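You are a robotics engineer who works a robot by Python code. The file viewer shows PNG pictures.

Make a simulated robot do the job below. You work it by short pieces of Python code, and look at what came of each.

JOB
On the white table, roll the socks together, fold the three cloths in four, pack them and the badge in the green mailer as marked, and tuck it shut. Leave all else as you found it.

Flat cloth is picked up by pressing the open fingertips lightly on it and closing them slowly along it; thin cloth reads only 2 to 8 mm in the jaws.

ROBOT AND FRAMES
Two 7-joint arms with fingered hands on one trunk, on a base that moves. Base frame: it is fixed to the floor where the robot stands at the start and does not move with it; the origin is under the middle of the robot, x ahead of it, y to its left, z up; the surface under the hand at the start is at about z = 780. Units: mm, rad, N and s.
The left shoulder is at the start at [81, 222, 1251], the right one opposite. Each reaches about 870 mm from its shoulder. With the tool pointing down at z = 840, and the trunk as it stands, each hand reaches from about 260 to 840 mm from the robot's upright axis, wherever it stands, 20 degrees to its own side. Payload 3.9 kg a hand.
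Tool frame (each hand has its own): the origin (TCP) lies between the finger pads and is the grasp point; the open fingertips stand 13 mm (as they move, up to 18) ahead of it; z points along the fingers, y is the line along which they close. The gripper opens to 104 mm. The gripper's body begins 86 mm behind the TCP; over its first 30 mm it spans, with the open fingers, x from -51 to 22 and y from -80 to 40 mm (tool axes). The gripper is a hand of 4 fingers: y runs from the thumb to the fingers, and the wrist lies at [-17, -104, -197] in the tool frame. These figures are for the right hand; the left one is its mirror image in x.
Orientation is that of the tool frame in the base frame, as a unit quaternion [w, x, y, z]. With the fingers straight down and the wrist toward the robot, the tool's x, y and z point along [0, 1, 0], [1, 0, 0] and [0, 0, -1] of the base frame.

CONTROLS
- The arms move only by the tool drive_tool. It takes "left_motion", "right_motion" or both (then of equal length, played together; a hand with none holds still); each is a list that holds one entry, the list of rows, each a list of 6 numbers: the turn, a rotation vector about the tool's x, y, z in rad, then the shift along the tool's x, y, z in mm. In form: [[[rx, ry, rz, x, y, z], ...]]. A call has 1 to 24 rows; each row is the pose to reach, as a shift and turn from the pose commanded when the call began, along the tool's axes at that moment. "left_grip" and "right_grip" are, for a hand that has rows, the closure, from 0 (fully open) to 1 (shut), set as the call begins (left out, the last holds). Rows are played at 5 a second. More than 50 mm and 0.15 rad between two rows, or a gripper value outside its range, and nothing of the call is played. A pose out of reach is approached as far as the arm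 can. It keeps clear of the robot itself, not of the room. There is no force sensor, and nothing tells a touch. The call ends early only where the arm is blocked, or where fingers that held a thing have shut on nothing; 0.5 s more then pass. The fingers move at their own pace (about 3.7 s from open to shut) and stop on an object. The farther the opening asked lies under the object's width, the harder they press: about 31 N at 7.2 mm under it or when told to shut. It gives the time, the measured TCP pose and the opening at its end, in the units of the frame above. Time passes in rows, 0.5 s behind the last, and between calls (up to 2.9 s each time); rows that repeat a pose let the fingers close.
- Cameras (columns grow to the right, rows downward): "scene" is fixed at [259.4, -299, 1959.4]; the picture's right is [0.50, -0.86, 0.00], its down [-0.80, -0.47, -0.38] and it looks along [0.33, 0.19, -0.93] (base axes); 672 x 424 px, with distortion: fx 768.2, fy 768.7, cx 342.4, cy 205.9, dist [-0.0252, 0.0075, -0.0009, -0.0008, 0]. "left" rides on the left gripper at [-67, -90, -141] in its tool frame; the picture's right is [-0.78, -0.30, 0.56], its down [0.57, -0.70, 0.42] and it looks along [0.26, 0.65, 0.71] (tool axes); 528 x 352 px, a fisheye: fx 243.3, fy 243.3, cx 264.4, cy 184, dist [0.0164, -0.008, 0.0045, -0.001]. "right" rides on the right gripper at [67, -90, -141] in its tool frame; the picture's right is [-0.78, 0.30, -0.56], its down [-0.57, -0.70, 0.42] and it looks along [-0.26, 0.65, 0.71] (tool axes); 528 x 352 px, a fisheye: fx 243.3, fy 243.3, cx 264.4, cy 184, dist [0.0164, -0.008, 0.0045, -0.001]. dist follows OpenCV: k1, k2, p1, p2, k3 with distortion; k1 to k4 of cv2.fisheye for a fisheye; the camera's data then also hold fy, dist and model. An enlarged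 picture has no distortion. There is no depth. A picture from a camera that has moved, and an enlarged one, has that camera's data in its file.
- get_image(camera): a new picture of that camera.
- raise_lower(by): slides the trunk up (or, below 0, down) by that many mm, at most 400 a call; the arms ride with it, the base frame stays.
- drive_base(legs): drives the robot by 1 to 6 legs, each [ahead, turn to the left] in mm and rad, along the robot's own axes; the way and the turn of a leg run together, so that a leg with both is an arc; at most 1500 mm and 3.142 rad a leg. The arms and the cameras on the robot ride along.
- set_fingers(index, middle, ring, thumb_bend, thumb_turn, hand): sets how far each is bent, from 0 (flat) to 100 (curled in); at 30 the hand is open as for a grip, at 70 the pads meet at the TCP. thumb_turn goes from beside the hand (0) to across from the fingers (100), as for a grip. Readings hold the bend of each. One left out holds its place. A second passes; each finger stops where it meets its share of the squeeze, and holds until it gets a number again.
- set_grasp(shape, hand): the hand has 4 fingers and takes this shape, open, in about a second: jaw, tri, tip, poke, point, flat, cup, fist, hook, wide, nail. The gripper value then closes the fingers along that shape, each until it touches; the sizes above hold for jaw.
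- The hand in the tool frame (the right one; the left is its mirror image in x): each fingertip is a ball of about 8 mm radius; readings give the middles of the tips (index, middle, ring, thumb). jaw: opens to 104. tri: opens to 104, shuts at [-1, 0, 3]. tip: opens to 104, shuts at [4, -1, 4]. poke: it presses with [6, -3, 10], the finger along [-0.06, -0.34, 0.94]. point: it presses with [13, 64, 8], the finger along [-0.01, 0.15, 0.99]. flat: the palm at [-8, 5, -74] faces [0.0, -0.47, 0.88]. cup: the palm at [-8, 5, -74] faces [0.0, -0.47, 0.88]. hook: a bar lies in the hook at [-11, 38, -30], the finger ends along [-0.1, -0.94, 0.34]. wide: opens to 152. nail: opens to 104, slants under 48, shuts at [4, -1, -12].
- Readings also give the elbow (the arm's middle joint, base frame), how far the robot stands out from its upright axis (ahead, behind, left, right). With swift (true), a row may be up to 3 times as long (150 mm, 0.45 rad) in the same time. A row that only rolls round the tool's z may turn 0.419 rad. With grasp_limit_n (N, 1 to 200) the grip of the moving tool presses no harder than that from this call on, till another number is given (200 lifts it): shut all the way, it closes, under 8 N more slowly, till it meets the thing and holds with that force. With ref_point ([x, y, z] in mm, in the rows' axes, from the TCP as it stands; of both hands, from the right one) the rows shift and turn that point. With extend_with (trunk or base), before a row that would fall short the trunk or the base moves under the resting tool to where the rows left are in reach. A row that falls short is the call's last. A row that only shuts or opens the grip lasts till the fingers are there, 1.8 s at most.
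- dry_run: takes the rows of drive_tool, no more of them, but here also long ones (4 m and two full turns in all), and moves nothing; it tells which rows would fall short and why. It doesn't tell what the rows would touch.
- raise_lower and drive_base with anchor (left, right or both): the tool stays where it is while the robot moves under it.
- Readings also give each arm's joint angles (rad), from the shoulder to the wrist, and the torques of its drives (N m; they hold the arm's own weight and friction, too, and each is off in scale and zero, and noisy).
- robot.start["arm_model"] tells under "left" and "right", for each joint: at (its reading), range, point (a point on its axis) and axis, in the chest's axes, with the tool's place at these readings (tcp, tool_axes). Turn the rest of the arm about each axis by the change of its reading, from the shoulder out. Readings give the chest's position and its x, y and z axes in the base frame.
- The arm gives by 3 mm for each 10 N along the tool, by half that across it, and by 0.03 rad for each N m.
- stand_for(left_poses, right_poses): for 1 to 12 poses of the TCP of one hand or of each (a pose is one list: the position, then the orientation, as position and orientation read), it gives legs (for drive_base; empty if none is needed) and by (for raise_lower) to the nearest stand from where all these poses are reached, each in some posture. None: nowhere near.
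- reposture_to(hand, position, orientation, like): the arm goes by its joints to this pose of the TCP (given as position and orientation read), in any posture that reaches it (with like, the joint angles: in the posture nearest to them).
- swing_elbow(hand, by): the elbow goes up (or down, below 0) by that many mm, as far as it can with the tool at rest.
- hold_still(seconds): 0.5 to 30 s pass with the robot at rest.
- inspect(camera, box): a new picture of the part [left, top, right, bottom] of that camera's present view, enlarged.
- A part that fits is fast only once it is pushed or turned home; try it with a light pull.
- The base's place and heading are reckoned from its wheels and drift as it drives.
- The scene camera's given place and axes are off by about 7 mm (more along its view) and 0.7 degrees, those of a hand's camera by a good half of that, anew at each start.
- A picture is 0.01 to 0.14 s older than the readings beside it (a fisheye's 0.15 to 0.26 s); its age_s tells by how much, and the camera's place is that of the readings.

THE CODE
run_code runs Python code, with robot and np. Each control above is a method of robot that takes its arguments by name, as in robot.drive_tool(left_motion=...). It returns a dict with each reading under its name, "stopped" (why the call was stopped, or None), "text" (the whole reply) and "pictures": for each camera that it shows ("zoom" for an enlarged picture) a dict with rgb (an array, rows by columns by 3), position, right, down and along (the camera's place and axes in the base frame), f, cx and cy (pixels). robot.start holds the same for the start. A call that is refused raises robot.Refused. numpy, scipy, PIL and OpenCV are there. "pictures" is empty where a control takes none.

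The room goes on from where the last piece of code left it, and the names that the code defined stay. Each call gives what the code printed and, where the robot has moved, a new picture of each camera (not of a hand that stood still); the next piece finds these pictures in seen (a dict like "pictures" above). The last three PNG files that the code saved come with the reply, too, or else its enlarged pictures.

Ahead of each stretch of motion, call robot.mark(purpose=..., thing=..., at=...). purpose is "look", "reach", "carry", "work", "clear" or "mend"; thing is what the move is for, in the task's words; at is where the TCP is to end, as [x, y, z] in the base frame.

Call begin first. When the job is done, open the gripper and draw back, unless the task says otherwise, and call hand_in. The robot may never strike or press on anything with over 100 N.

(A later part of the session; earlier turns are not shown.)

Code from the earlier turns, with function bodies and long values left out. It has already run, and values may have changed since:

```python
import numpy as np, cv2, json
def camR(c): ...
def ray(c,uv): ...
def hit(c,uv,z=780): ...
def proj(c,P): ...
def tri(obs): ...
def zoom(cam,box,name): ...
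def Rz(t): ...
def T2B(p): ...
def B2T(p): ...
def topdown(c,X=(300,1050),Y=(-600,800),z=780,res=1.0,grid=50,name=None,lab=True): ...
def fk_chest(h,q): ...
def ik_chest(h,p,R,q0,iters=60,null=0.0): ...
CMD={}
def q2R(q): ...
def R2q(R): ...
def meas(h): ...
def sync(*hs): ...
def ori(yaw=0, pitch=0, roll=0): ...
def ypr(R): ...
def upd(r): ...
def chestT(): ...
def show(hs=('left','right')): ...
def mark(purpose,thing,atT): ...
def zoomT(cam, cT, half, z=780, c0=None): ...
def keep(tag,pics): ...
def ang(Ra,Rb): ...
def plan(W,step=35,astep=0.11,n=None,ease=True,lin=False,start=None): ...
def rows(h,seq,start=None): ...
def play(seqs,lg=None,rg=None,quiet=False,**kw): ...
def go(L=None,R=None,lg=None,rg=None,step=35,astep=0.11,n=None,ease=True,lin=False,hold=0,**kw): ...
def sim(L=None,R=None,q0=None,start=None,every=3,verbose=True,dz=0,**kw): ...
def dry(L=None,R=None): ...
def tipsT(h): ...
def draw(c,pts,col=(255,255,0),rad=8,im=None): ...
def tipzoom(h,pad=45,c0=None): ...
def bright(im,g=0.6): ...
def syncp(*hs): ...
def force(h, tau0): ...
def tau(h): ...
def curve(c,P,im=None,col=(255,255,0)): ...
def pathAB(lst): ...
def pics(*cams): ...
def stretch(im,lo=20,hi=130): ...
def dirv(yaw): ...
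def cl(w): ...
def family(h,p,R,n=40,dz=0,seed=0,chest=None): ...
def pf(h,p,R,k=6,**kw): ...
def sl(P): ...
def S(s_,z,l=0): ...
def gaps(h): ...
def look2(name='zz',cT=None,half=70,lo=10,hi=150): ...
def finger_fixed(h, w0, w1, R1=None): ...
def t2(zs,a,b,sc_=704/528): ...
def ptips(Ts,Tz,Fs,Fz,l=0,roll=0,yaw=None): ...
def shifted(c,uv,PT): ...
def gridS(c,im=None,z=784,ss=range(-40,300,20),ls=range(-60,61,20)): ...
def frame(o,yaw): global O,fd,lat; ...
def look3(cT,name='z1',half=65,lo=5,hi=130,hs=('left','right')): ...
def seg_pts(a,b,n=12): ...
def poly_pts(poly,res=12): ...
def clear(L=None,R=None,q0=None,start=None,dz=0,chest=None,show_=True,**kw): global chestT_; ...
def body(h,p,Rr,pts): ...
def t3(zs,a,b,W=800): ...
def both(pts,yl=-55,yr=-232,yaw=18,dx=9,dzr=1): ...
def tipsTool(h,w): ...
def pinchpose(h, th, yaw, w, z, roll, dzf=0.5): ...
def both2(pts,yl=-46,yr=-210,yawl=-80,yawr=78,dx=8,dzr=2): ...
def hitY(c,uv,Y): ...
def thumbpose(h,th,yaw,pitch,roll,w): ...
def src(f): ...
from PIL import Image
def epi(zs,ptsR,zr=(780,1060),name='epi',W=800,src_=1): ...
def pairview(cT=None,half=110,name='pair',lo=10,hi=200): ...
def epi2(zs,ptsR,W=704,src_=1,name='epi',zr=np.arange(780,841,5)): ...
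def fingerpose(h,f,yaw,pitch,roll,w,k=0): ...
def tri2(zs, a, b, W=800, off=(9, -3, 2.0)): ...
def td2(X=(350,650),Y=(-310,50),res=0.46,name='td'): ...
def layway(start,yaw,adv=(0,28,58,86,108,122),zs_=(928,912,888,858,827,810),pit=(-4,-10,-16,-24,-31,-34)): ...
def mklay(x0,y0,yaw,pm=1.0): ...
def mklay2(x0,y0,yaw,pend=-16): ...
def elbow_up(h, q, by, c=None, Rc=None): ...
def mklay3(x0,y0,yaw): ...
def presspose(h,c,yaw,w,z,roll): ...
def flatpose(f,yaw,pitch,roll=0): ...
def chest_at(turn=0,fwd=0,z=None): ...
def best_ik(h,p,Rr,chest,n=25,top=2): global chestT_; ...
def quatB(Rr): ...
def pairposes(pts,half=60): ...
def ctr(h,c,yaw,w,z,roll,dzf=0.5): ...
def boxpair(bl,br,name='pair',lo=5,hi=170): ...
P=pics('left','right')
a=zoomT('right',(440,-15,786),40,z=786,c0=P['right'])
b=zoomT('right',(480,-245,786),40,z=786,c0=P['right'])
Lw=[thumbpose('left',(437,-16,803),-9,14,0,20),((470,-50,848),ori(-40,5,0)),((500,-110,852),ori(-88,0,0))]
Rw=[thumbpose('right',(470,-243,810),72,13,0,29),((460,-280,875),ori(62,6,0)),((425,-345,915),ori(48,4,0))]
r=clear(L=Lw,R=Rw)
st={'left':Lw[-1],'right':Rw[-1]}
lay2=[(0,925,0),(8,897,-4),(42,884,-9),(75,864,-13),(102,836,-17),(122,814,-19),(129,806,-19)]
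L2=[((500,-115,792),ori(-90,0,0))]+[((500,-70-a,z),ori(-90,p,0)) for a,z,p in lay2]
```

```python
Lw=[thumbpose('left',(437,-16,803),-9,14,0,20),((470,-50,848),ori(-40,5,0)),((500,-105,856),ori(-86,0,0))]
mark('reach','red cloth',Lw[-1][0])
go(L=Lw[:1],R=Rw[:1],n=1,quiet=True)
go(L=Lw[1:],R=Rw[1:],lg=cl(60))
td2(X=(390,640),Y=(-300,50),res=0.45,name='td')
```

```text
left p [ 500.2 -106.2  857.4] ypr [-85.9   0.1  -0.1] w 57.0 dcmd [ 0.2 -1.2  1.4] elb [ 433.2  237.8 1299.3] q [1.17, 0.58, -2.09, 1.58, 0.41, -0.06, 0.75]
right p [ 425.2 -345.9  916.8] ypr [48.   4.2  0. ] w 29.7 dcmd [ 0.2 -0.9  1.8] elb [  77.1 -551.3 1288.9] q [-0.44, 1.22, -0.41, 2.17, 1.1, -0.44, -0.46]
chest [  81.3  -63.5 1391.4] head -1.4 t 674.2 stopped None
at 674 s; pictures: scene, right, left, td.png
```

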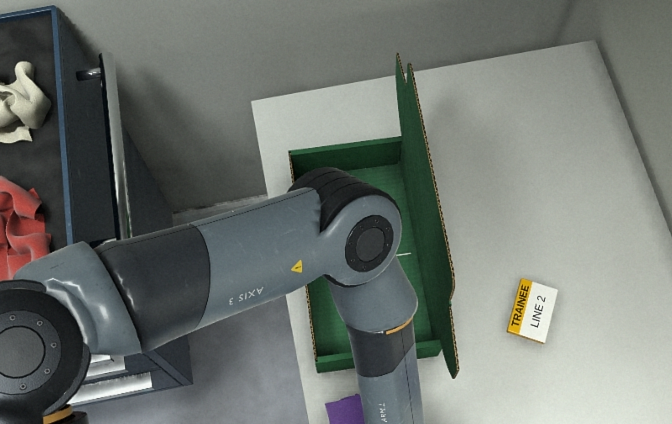

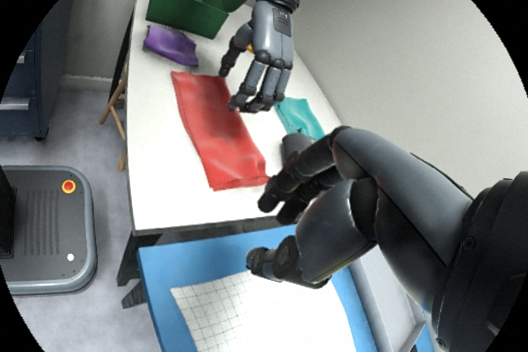

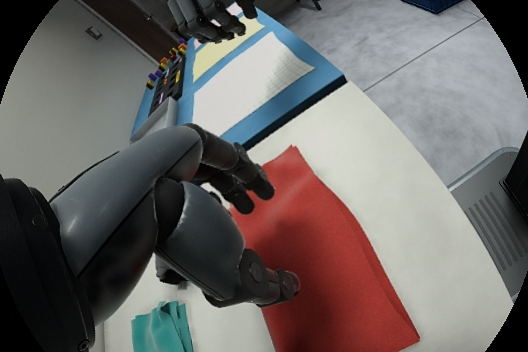

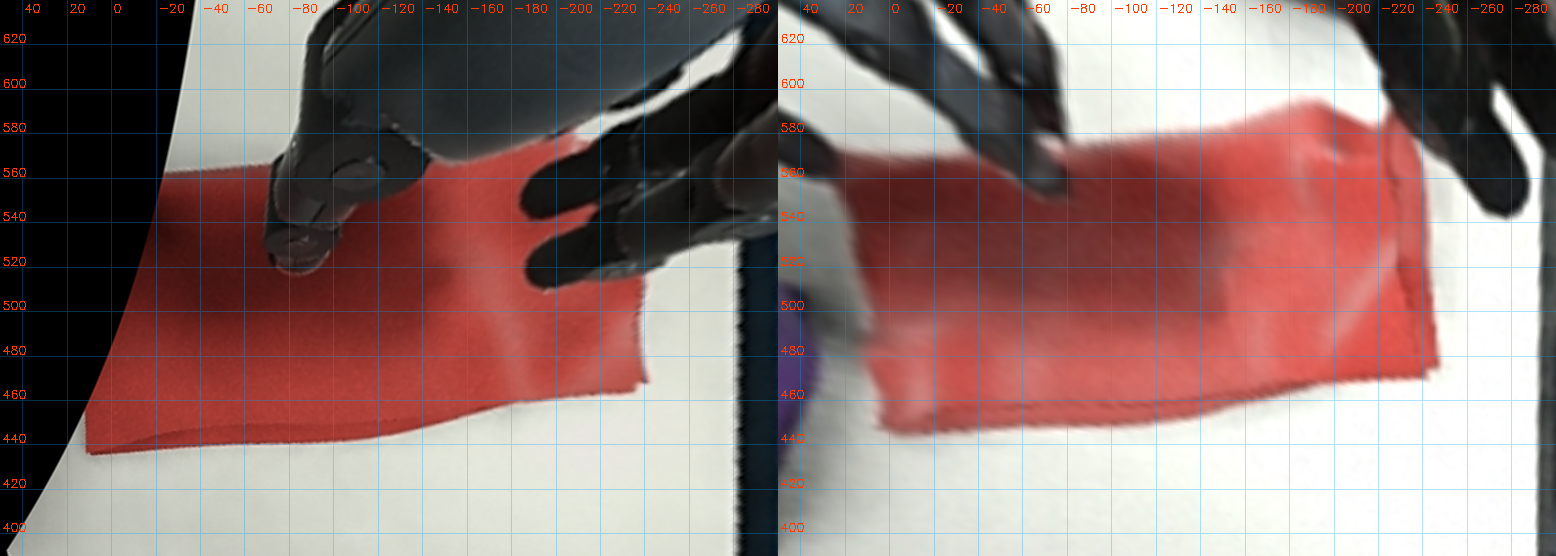

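```python
P=pics('left','right')
a=zoomT('right',(545,-205,786),60,z=790,c0=P['right']); b=zoomT('right',(510,-20,786),70,z=786,c0=P['right'])
Image.fromarray(np.hstack([stretch(z['rgb'],5,230) for z in (a,b)])).resize((1408,704),Image.LANCZOS).save('z1.png')
```

```text
at 674 s; pictures: z1.png
```

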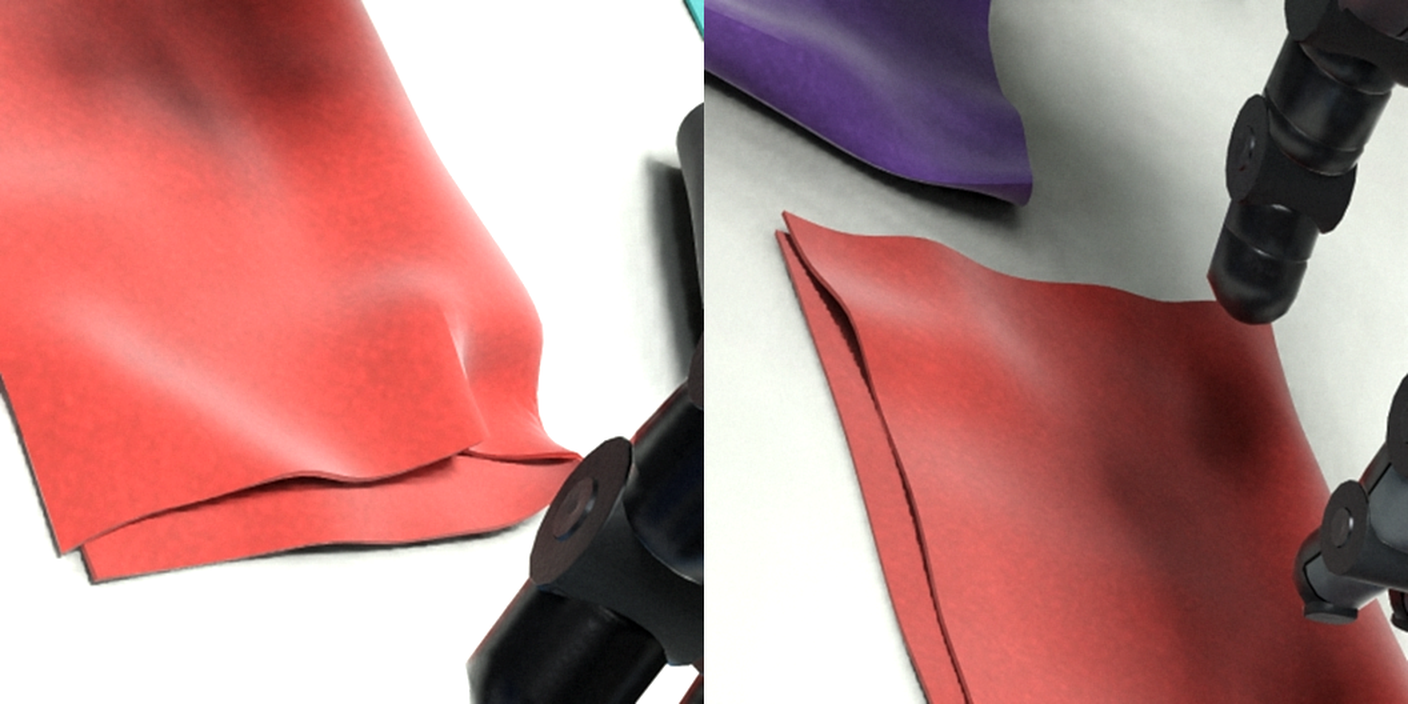

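```python
pL=ctr('left',(501,-110),-84.5,60,787.4,-3,0.6)
print(pL[0],ypr(pL[1]))
mark('reach','red cloth',pL[0])
go(L=[(pL[0]+[0,0,14],pL[1])],lg=cl(60))
print(tipsT('left').round(1))
td2(X=(390,640),Y=(-300,50),res=0.45,name='td')
```

```text
[ 500.6 -110.2  791.7] [-84.5   1.7  -3. ]
left p [ 500.9 -111.   807.8] ypr [-84.5   1.8  -3.1] w 57.1 dcmd [ 0.3 -0.8  2.1] elb [ 421.7  214.3 1260. ] q [1.06, 0.46, -2.1, 1.34, 0.46, 0.07, 0.73]
chest [  80.9  -63.1 1391.4] head -1.4 t 675.6 stopped None
[[ 494.  -149.   805.2]
 [ 515.2 -146.8  804.4]
 [ 537.  -144.4  806.3]
 [ 497.   -72.9  803.6]]
at 676 s; pictures: scene, left, td.png
```

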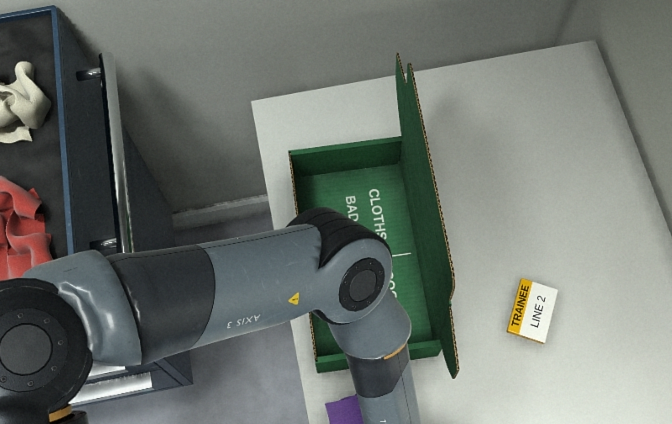

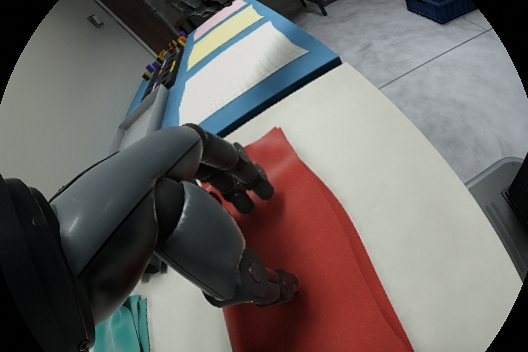

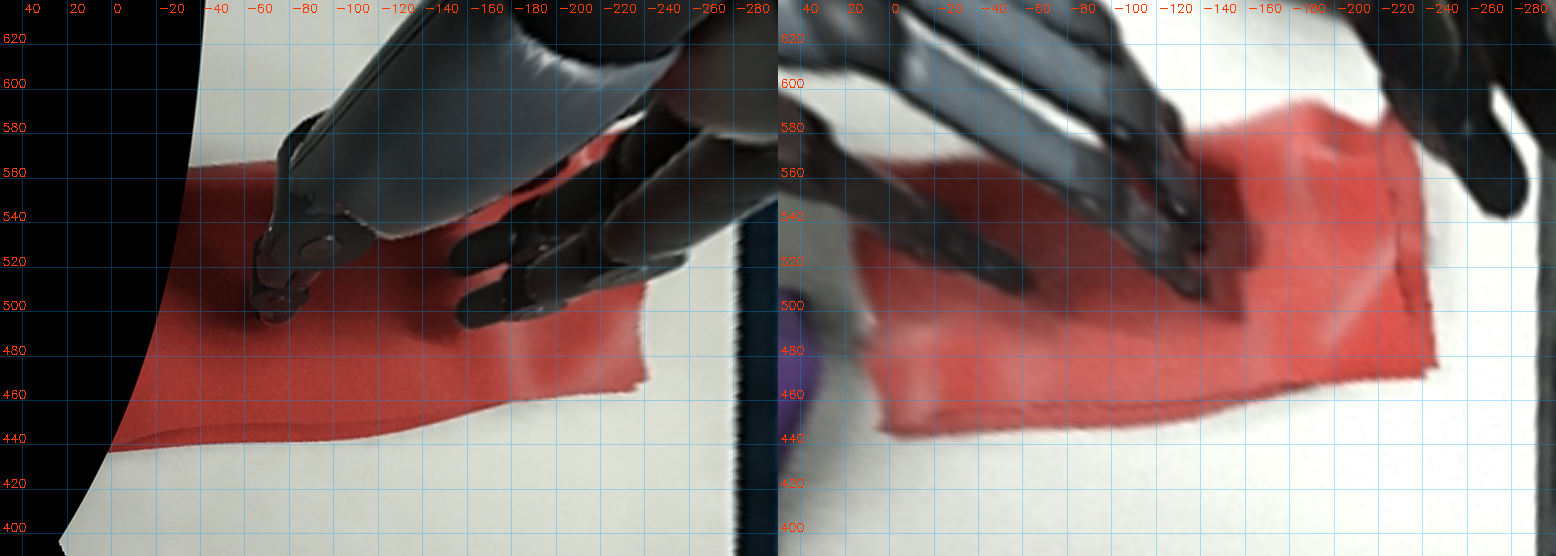

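```python
pL=ctr('left',(501,-109),-84.5,60,786.8,-3,0.6)
go(L=[pL],n=2)
print(tipsT('left').round(1))
d=(meas('left')[0]-CMD['left'][0])[2]
if d>3.6:
    mark('work','red cloth',pL[0])
    go(L=[pL],n=1,hold=8,lg=1.0,grasp_limit_n=12)
    print(gaps('left'))
    td2(X=(390,640),Y=(-300,50),res=0.45,name='td')
```

```text
left p [ 500.5 -110.7  794.4] ypr [-84.5   1.6  -3.1] w 57.3 dcmd [-0.  -1.4  3.3] elb [ 417.2  207.8 1250.9] q [1.04, 0.43, -2.11, 1.28, 0.46, 0.09, 0.72]
chest [  80.4  -63.6 1391.5] head -1.4 t 676.4 stopped None
[[ 493.6 -148.7  791.6]
 [ 514.8 -146.5  790.8]
 [ 536.6 -144.   792.8]
 [ 496.6  -72.6  790.4]]
at 676 s; pictures: scene, left
```

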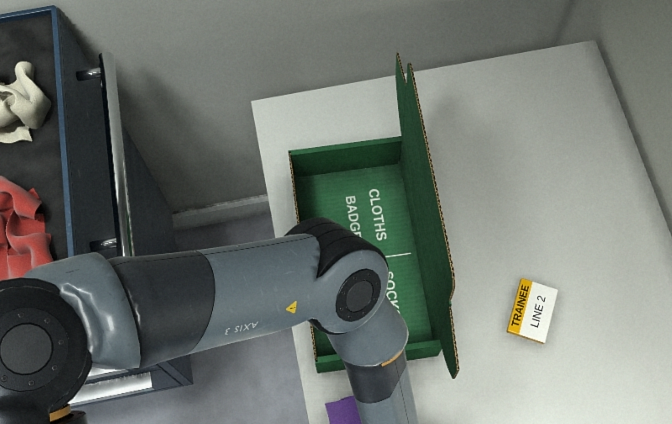

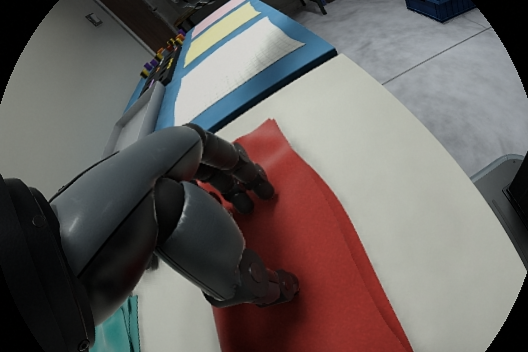

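```python
pL=ctr('left',(501,-109),-84.5,60,785.5,-3,0.6)
mark('work','red cloth',pL[0])
go(L=[pL],n=1,quiet=True)
print((meas('left')[0]-CMD['left'][0]))
go(L=[pL],n=1,hold=8,lg=1.0,grasp_limit_n=12)
print(gaps('left'))
td2(X=(390,640),Y=(-300,50),res=0.45,name='td')
```

```text
[ 0.2 -1.5  4.5]
left p [ 501.4 -110.6  794.7] ypr [-84.5   1.5  -3. ] w 0.0 dcmd [ 0.8 -1.4  4.9] elb [ 418.   206.9 1251.9] q [1.04, 0.43, -2.11, 1.28, 0.46, 0.09, 0.72]
chest [  80.3  -63.3 1391.4] head -1.4 t 681.4 stopped None
[ 2.6  6.3 17.1]
at 681 s; pictures: scene, left, td.png
```

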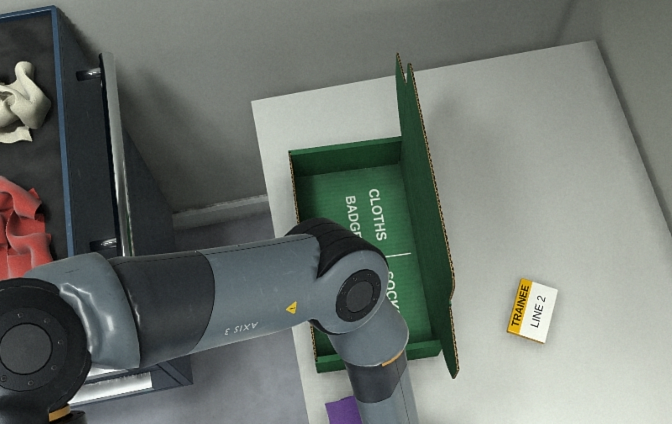

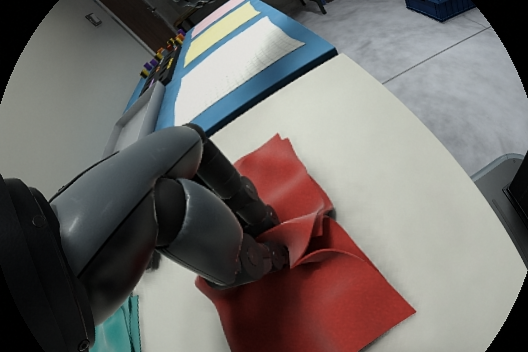

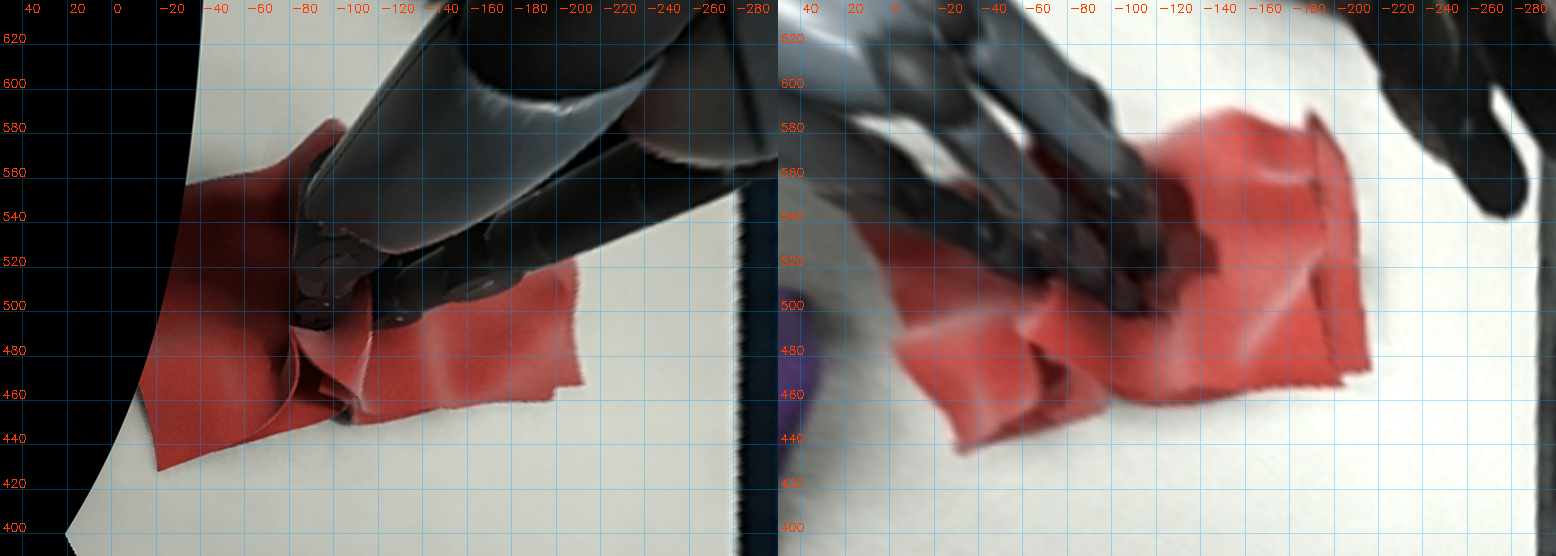

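```python
Lw=[((500,-106,830),ori(-85,1,-2)),((495,-85,890),ori(-85,0,0)),((490,-58,932),ori(-85,0,0))]
r=clear(L=Lw)
mark('work','red cloth',Lw[-1][0])
go(L=Lw,step=28)
print(gaps('left'))
zs=pairview((490,-58,860),half=85,name='pair',lo=5,hi=200)
```

```text
left n 6 ikerr 0.0 margin 0.43 (3, 5) {'lid': (59, 'fore2', 0), 'walls': (185, 'wrist', 0), 'cab': (384, 'elbow', 0)} q [1.32, 0.84, -2.14, 1.9, 0.38, -0.1, 0.78] elb [ 427.8  291.8 1368.6]
arms (171, 'fing', 'fing', 2)
left p [490.3 -58.1 933.8] ypr [-85.    0.1   0. ] w 0.0 dcmd [ 0.3 -0.1  1.8] elb [ 427.6  293.5 1368.9] q [1.33, 0.85, -2.13, 1.91, 0.39, -0.1, 0.77]
chest [  81.3  -63.2 1391.3] head -1.4 t 683.3 stopped None
[ 1.2  5.4 16.4]
at 684 s; pictures: scene, left, pair.png
```

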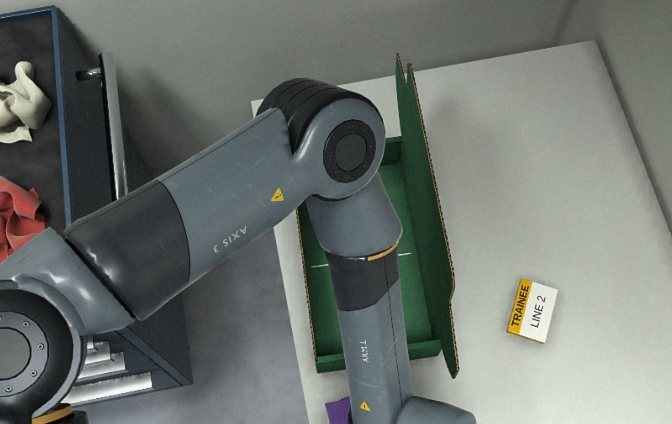

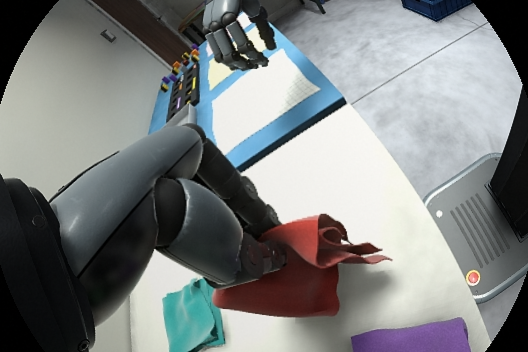

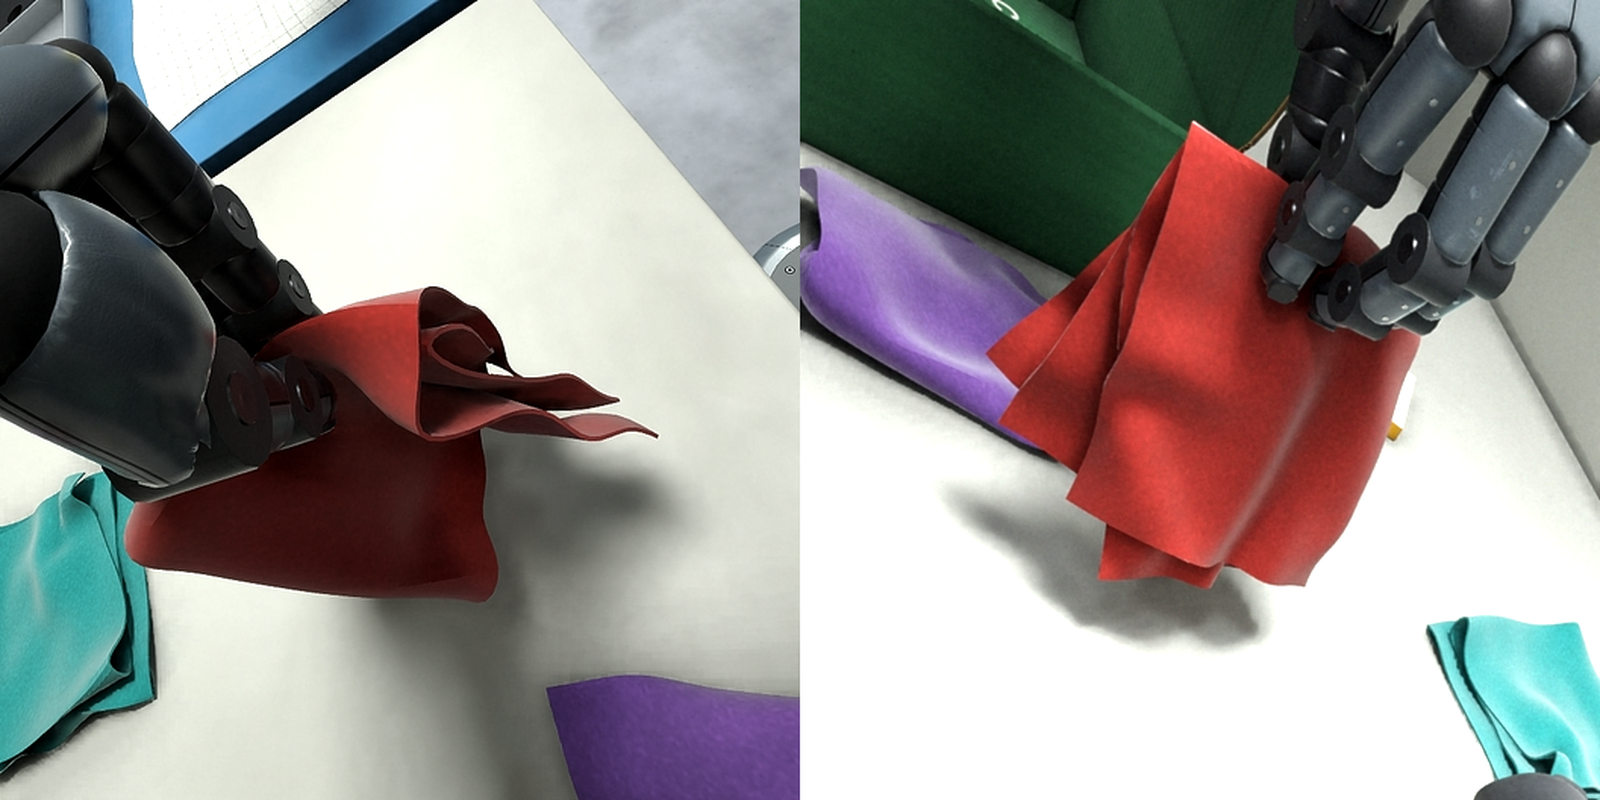

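```python
print(tri2(zs,(657,436),(988,354)),tri2(zs,(619,402),(1001,421)))
print(tri2(zs,(425,288),(1193,124)))
def onY(z,uv,Y,off=(9,-3,2)):
    uv=(np.array(uv,float)-[800,0])/(800/528)
    p0=B2T(np.array(z['position'],float))-off; p1=B2T(hit(z,uv,700))-off
    return (p0+(p1-p0)*(Y-p0[1])/(p1[1]-p0[1])).round(1)
for uv in [(988,354),(1001,421),(1067,497),(1100,578),(1218,567),(1305,585),(1420,340),(1193,124)]:
    print(uv,onY(zs[1],uv,-58),onY(zs[1],uv,-75))
for uv in [(950,490),(1230,645)]:
    u=(np.array(uv,float)-[800,0])/(800/528); print('shadow',B2T(hit(zs[1],u,783))-[9,-3,2])
```

```text
(array([420.5, -15.7, 843.7]), array([0.8, 0.8])) (array([425.5, -31.4, 831.3]), array([1., 1.]))
(array([443.7, -41.8, 945.4]), array([0.4, 0.4]))
(988, 354) [406.8 -58.  867.9] [401.  -75.  877.6]
(1001, 421) [416.6 -58.  848.1] [410.3 -75.  858.9]
(1067, 497) [445.8 -58.  828.5] [437.8 -75.  840.4]
(1100, 578) [470.2 -58.  797.9] [460.9 -75.  811.5]
(1218, 567) [513.3 -58.  818.6] [501.7 -75.  831. ]
(1305, 585) [554.9 -58.  822.6] [541.1 -75.  834.8]
(1420, 340) [536.  -58.  931.6] [523.2 -75.  937.9]
(1193, 124) [437.  -58.  950.6] [429.6 -75.  955.8]
shadow [426.   -8.8 781. ]
shadow [538.9 -58.4 781. ]
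at 684 s; pictures: none, as the robot has not moved
```

```python
lay2=[(14,912,-2),(44,891,-7),(78,868,-12),(107,839,-16),(128,815,-18),(136,806,-18)]
d=dirv(-85)
Lw=[((490+d[0]*a,-58+d[1]*a,z),ori(-85,p,0)) for a,z,p in lay2]
r=clear(L=Lw,step=24)
t=dry(L=Lw)
```

```text
left n 9 ikerr 0.1 margin 0.08 (3, 6) {'lid': (87, 'fore1', 0), 'walls': (224, 'thumb', 0), 'cab': (429, 'upper', 0)} q [1.43, -0.13, -2.39, 1.14, 1.69, -0.2, 0.18] elb [ 422.1   30.3 1311.6]
arms (95, 'wrist', 'fing', 8)
every row is in reach
left fingertips at the last pose, as now bent (base frame): [[183.0, -499.0, 805.0], [193.0, -514.0, 804.0], [207.0, -525.0, 808.0], [198.0, -494.0, 810.0]]
at 684 s; pictures: scene
```

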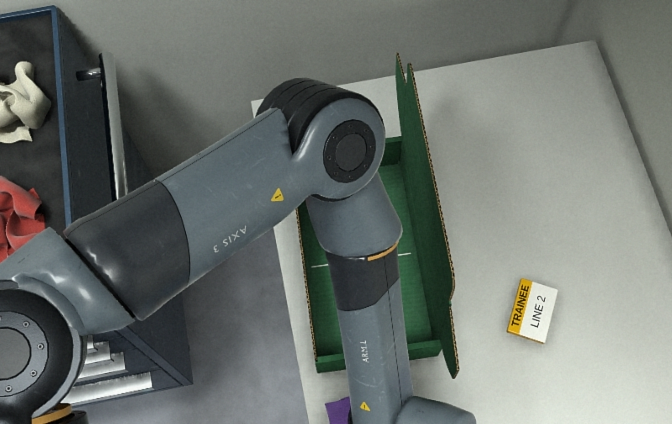

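```python
mark('work','red cloth',Lw[-1][0])
go(L=Lw,step=24)
print(gaps('left'))
td2(X=(380,640),Y=(-260,40),res=0.42,name='td')
zs=pairview((495,-130,790),half=85,name='pair',lo=5,hi=200)
```

```text
left p [ 502.4 -194.   808. ] ypr [-84.8 -17.8  -0. ] w 0.0 dcmd [ 0.5 -0.5  2. ] elb [ 424.9   36.6 1311.1] q [1.42, -0.11, -2.36, 1.16, 1.62, -0.22, 0.22]
chest [  81.6  -63.2 1390.8] head -1.4 t 686.9 stopped None
[ 1.2  5.4 16.4]
at 687 s; pictures: scene, left, td.png, pair.png
```

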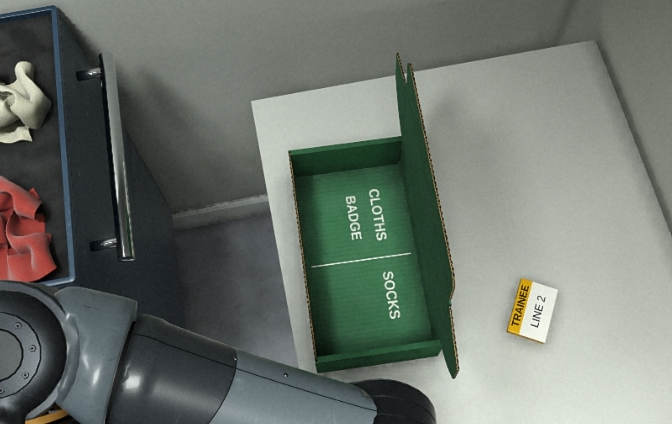

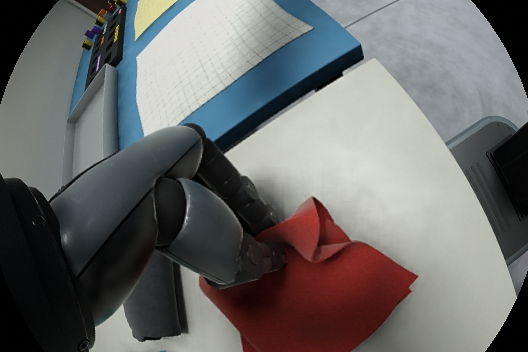

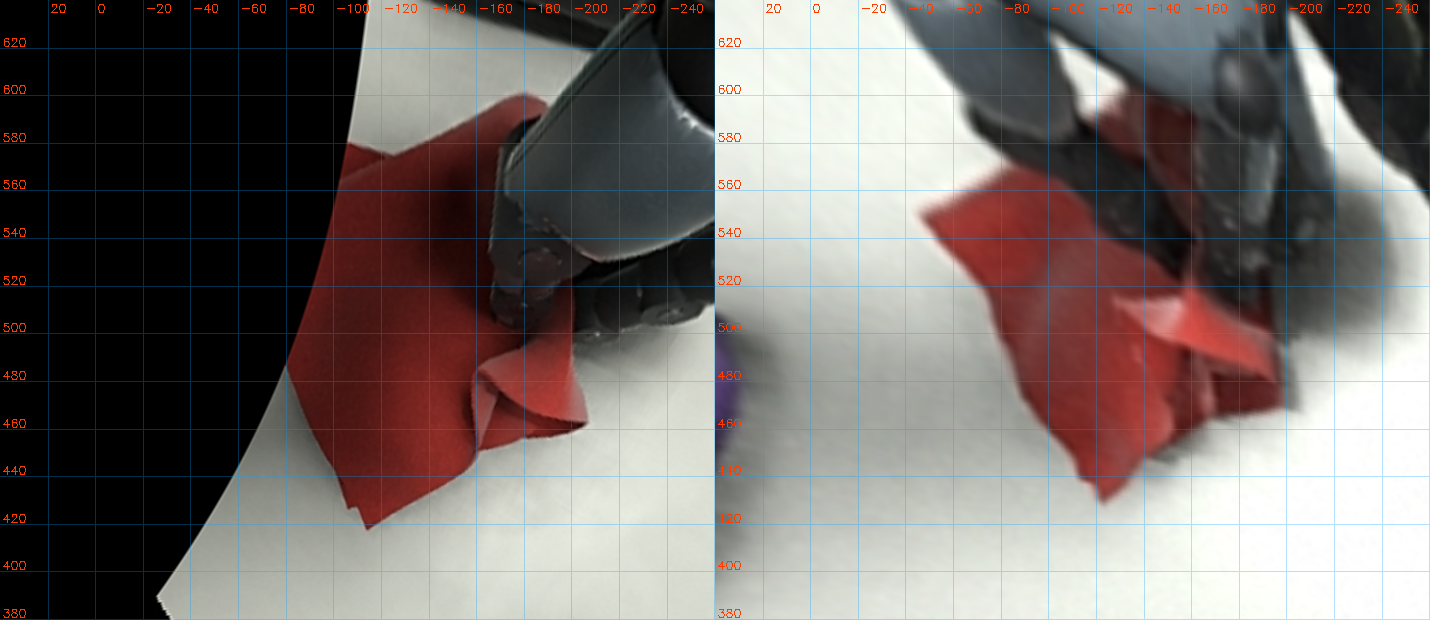

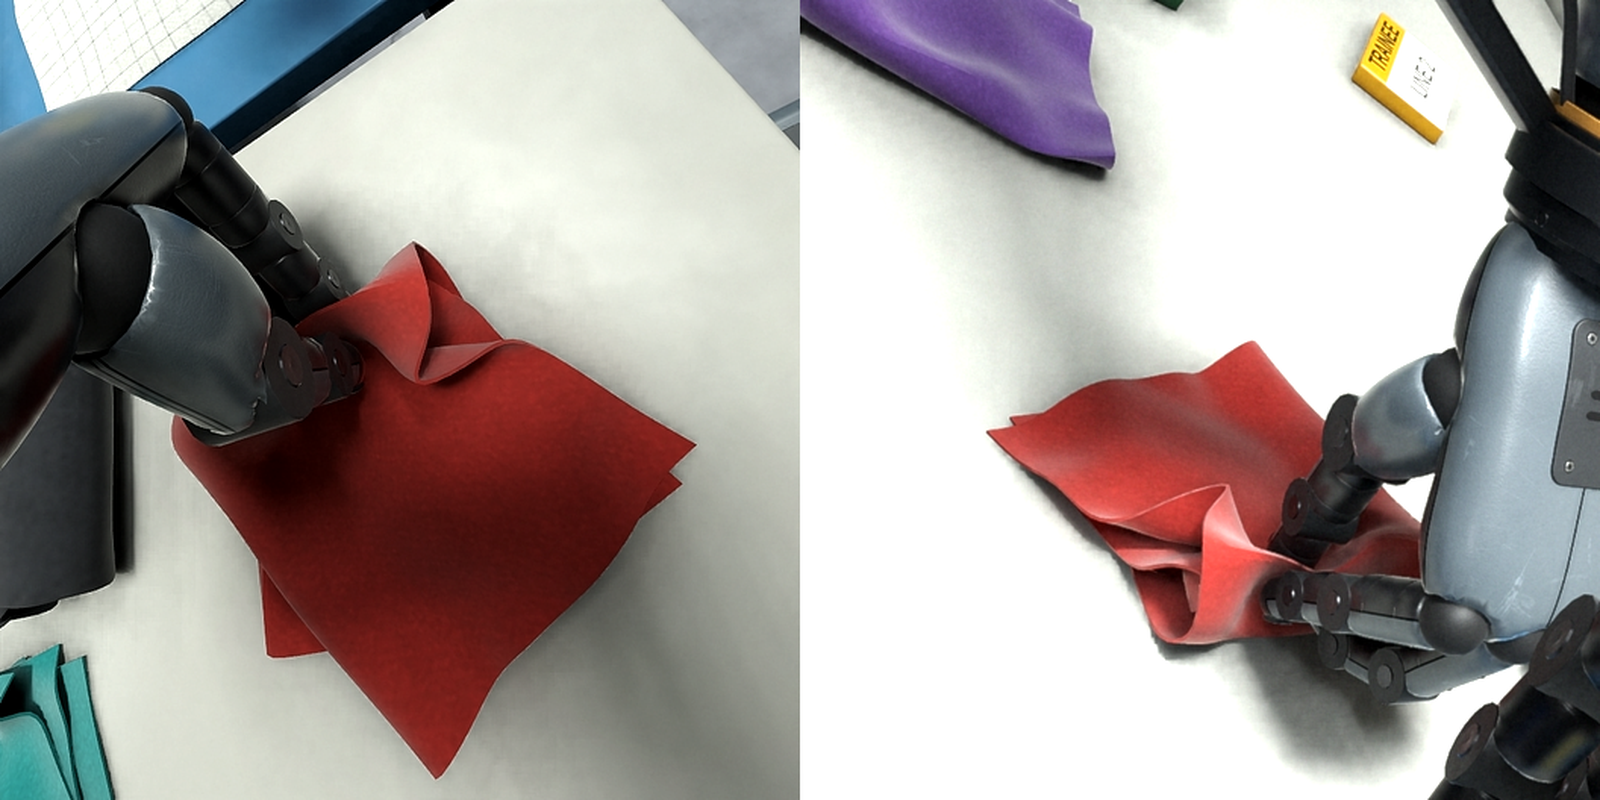

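```python
Lw=[((499,-165,850),ori(-85,-12,0)),((495,-105,915),ori(-85,-4,0)),((492,-30,942),ori(-85,0,0))]
r=clear(L=Lw)
mark('mend','red cloth',Lw[-1][0])
go(L=Lw,step=30)
print(gaps('left'))
zs=pairview((490,-30,865),half=85,name='pair',lo=5,hi=200)
```

```text
left n 8 ikerr 0.1 margin 0.13 (3, 0) {'lid': (77, 'wrist', 7), 'walls': (205, 'thumb', 7), 'cab': (420, 'cam', 7)} q [1.35, 0.93, -2.16, 1.97, 0.5, -0.08, 0.62] elb [ 418.6  312.3 1383.4]
arms (100, 'palm', 'fing', 0)
left p [492.5 -30.3 943.2] ypr [-85.    0.2  -0.2] w 0.0 dcmd [ 0.5 -0.3  1.2] elb [ 416.1  315.4 1382. ] q [1.33, 0.94, -2.12, 1.99, 0.64, -0.11, 0.49]
chest [  81.2  -63.2 1391.6] head -1.4 t 689.3 stopped None
[ 1.2  5.4 16.4]
at 690 s; pictures: scene, left, pair.png
```

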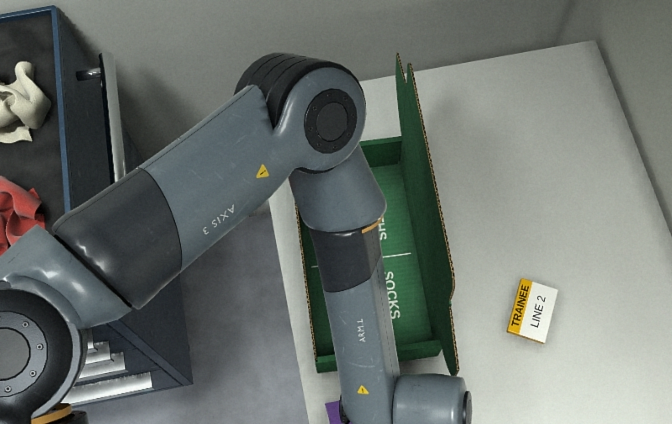

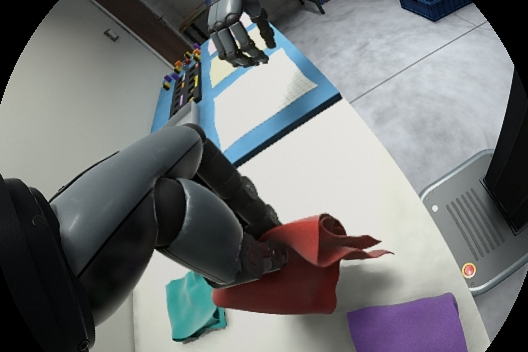

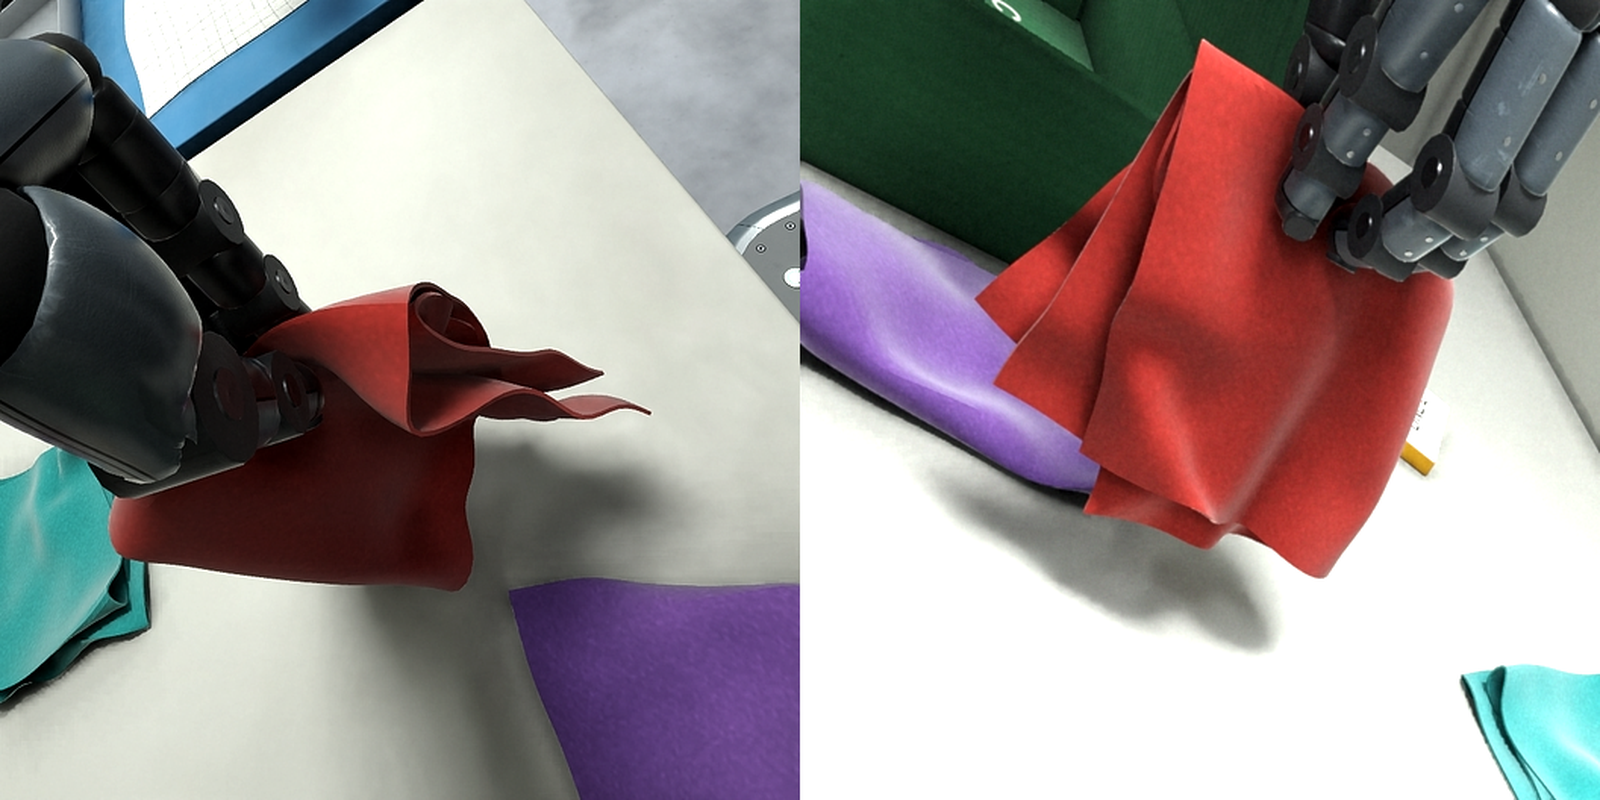

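```python
lay2=[(6,916,0),(42,901,-3),(78,886,-8),(108,861,-13),(137,830,-17),(156,810,-18),(162,806,-18)]
d=dirv(-85)
Lw=[((490+d[0]*a,-30+d[1]*a,z),ori(-85,p,0)) for a,z,p in lay2]
r=clear(L=Lw,step=24)
mark('work','red cloth',Lw[-1][0])
go(L=Lw,step=24)
print(gaps('left'))
td2(X=(380,640),Y=(-260,40),res=0.42,name='td')
zs=pairview((495,-130,790),half=85,name='pair',lo=5,hi=200)
```

```text
left n 11 ikerr 0.2 margin 0.28 (3, 9) {'lid': (70, 'wrist', 1), 'walls': (197, 'thumb', 1), 'cab': (409, 'elbow', 1)} q [1.34, -0.05, -2.27, 1.14, 1.53, -0.3, 0.18] elb [ 426.6   54.6 1296.9]
arms (98, 'wrist', 'fing', 10)
left p [ 504.2 -192.6  807.8] ypr [-84.7 -17.6  -0. ] w 0.0 dcmd [ 0.1 -1.2  1.8] elb [ 427.5   77.4 1280. ] q [1.26, 0.02, -2.13, 1.16, 1.38, -0.39, 0.16]
chest [  81.3  -63.4 1391.4] head -1.4 t 692.8 stopped None
[ 1.2  5.4 16.4]
at 693 s; pictures: scene, left, td.png, pair.png
```

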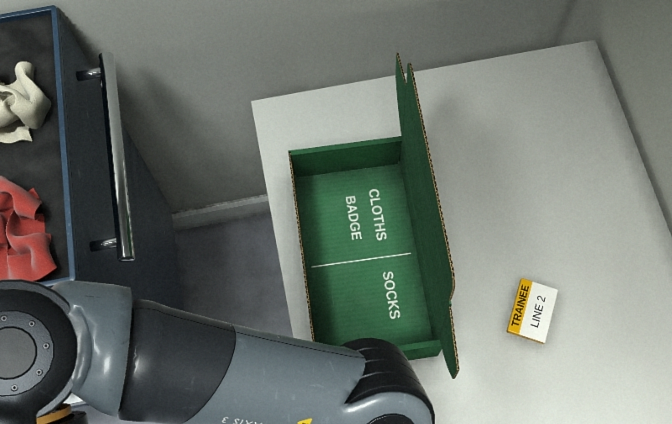

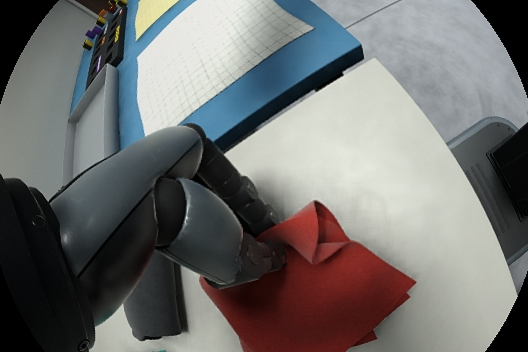

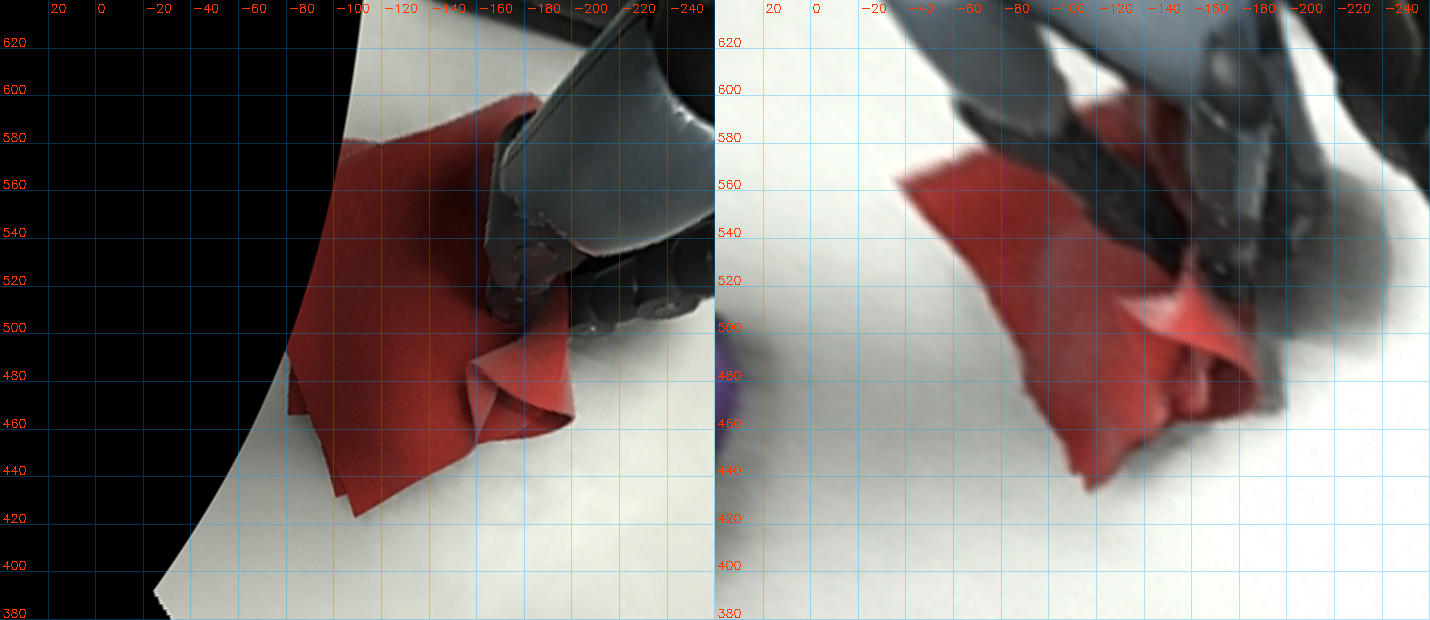

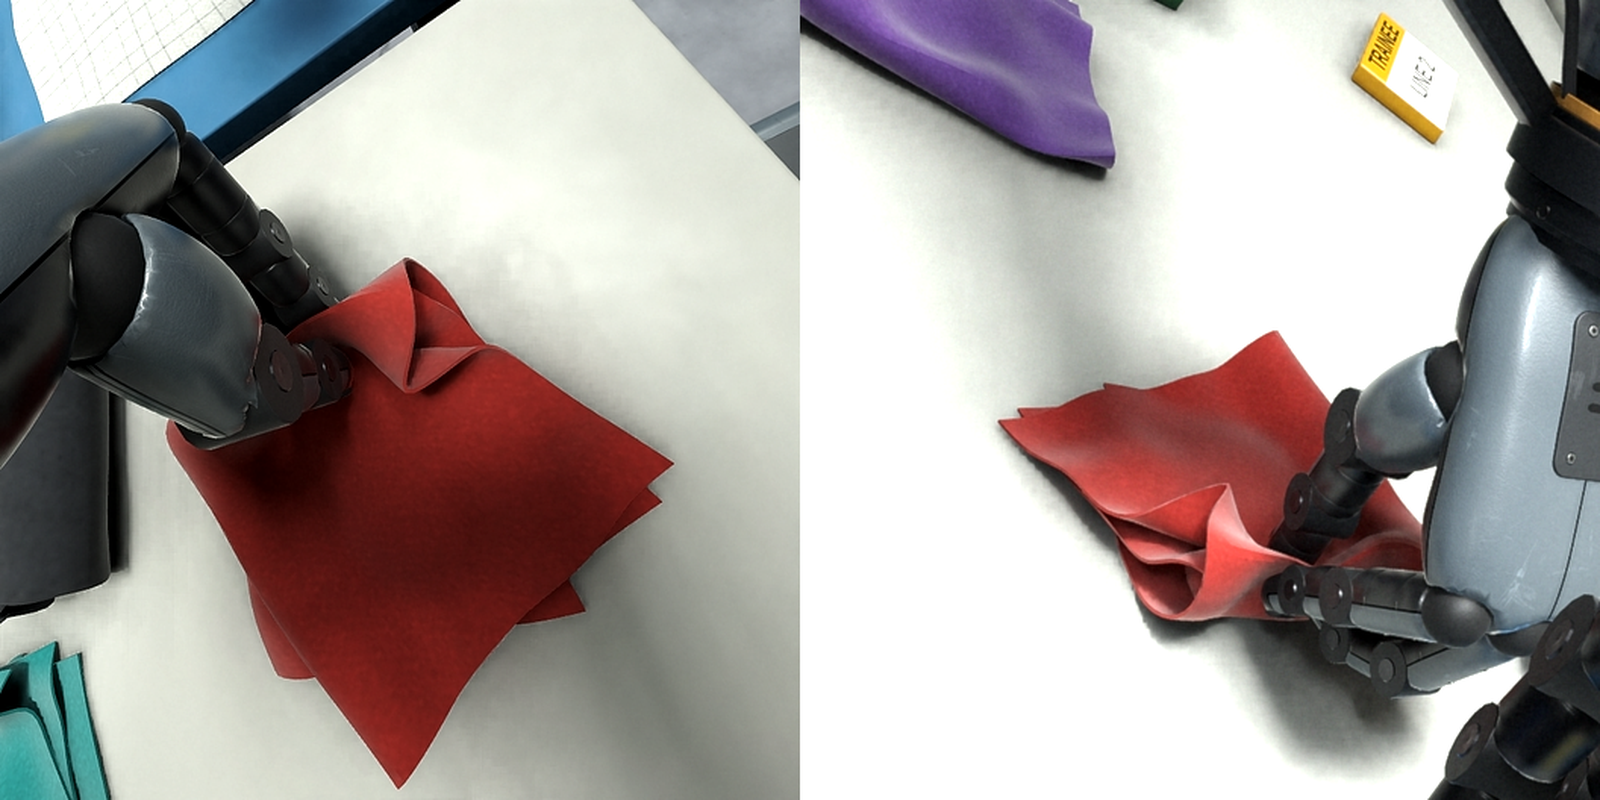

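```python
for a,b in [((399,788),(1275,332)),((673,463),(1000,420)),((661,501),(1019,410)),((585,611),(1104,384)),((409,390),(1228,485)),((406,259),(1165,617))]:
    print(tri2(zs,a,b))
s=800/528
for uv in [(399,788),(278,676),(673,463),(661,501),(585,611),(168,432)]:
    print(uv,B2T(hit(zs[0],np.array(uv)/s,785)).round(1))
print(tipsT('left').round(1))
```

```text
(array([535.6, -59.7, 803.1]), array([1., 1.]))
(array([ 424.7, -109.6,  781.8]), array([2.7, 2.7]))
(array([ 433.3, -100.9,  779.1]), array([2.8, 2.8]))
(array([469. , -79. , 777.3]), array([2.4, 2.4]))
(array([ 477.9, -156.8,  817.2]), array([1.5, 1.5]))
(array([ 459.7, -195.9,  795.8]), array([2.8, 2.8]))
(399, 788) [545.6 -49.  785. ]
(278, 676) [578.3 -85.1 785. ]
(673, 463) [ 422.7 -108.7  785. ]
(661, 501) [ 431.1 -100.8  785. ]
(585, 611) [465.8 -80.7 785. ]
(168, 432) [ 597.9 -182.1  785. ]
[[ 497.  -191.9  804.6]
 [ 516.3 -192.7  804.1]
 [ 532.8 -190.   807.7]
 [ 503.3 -176.8  810.1]]
at 693 s; pictures: none, as the robot has not moved
```

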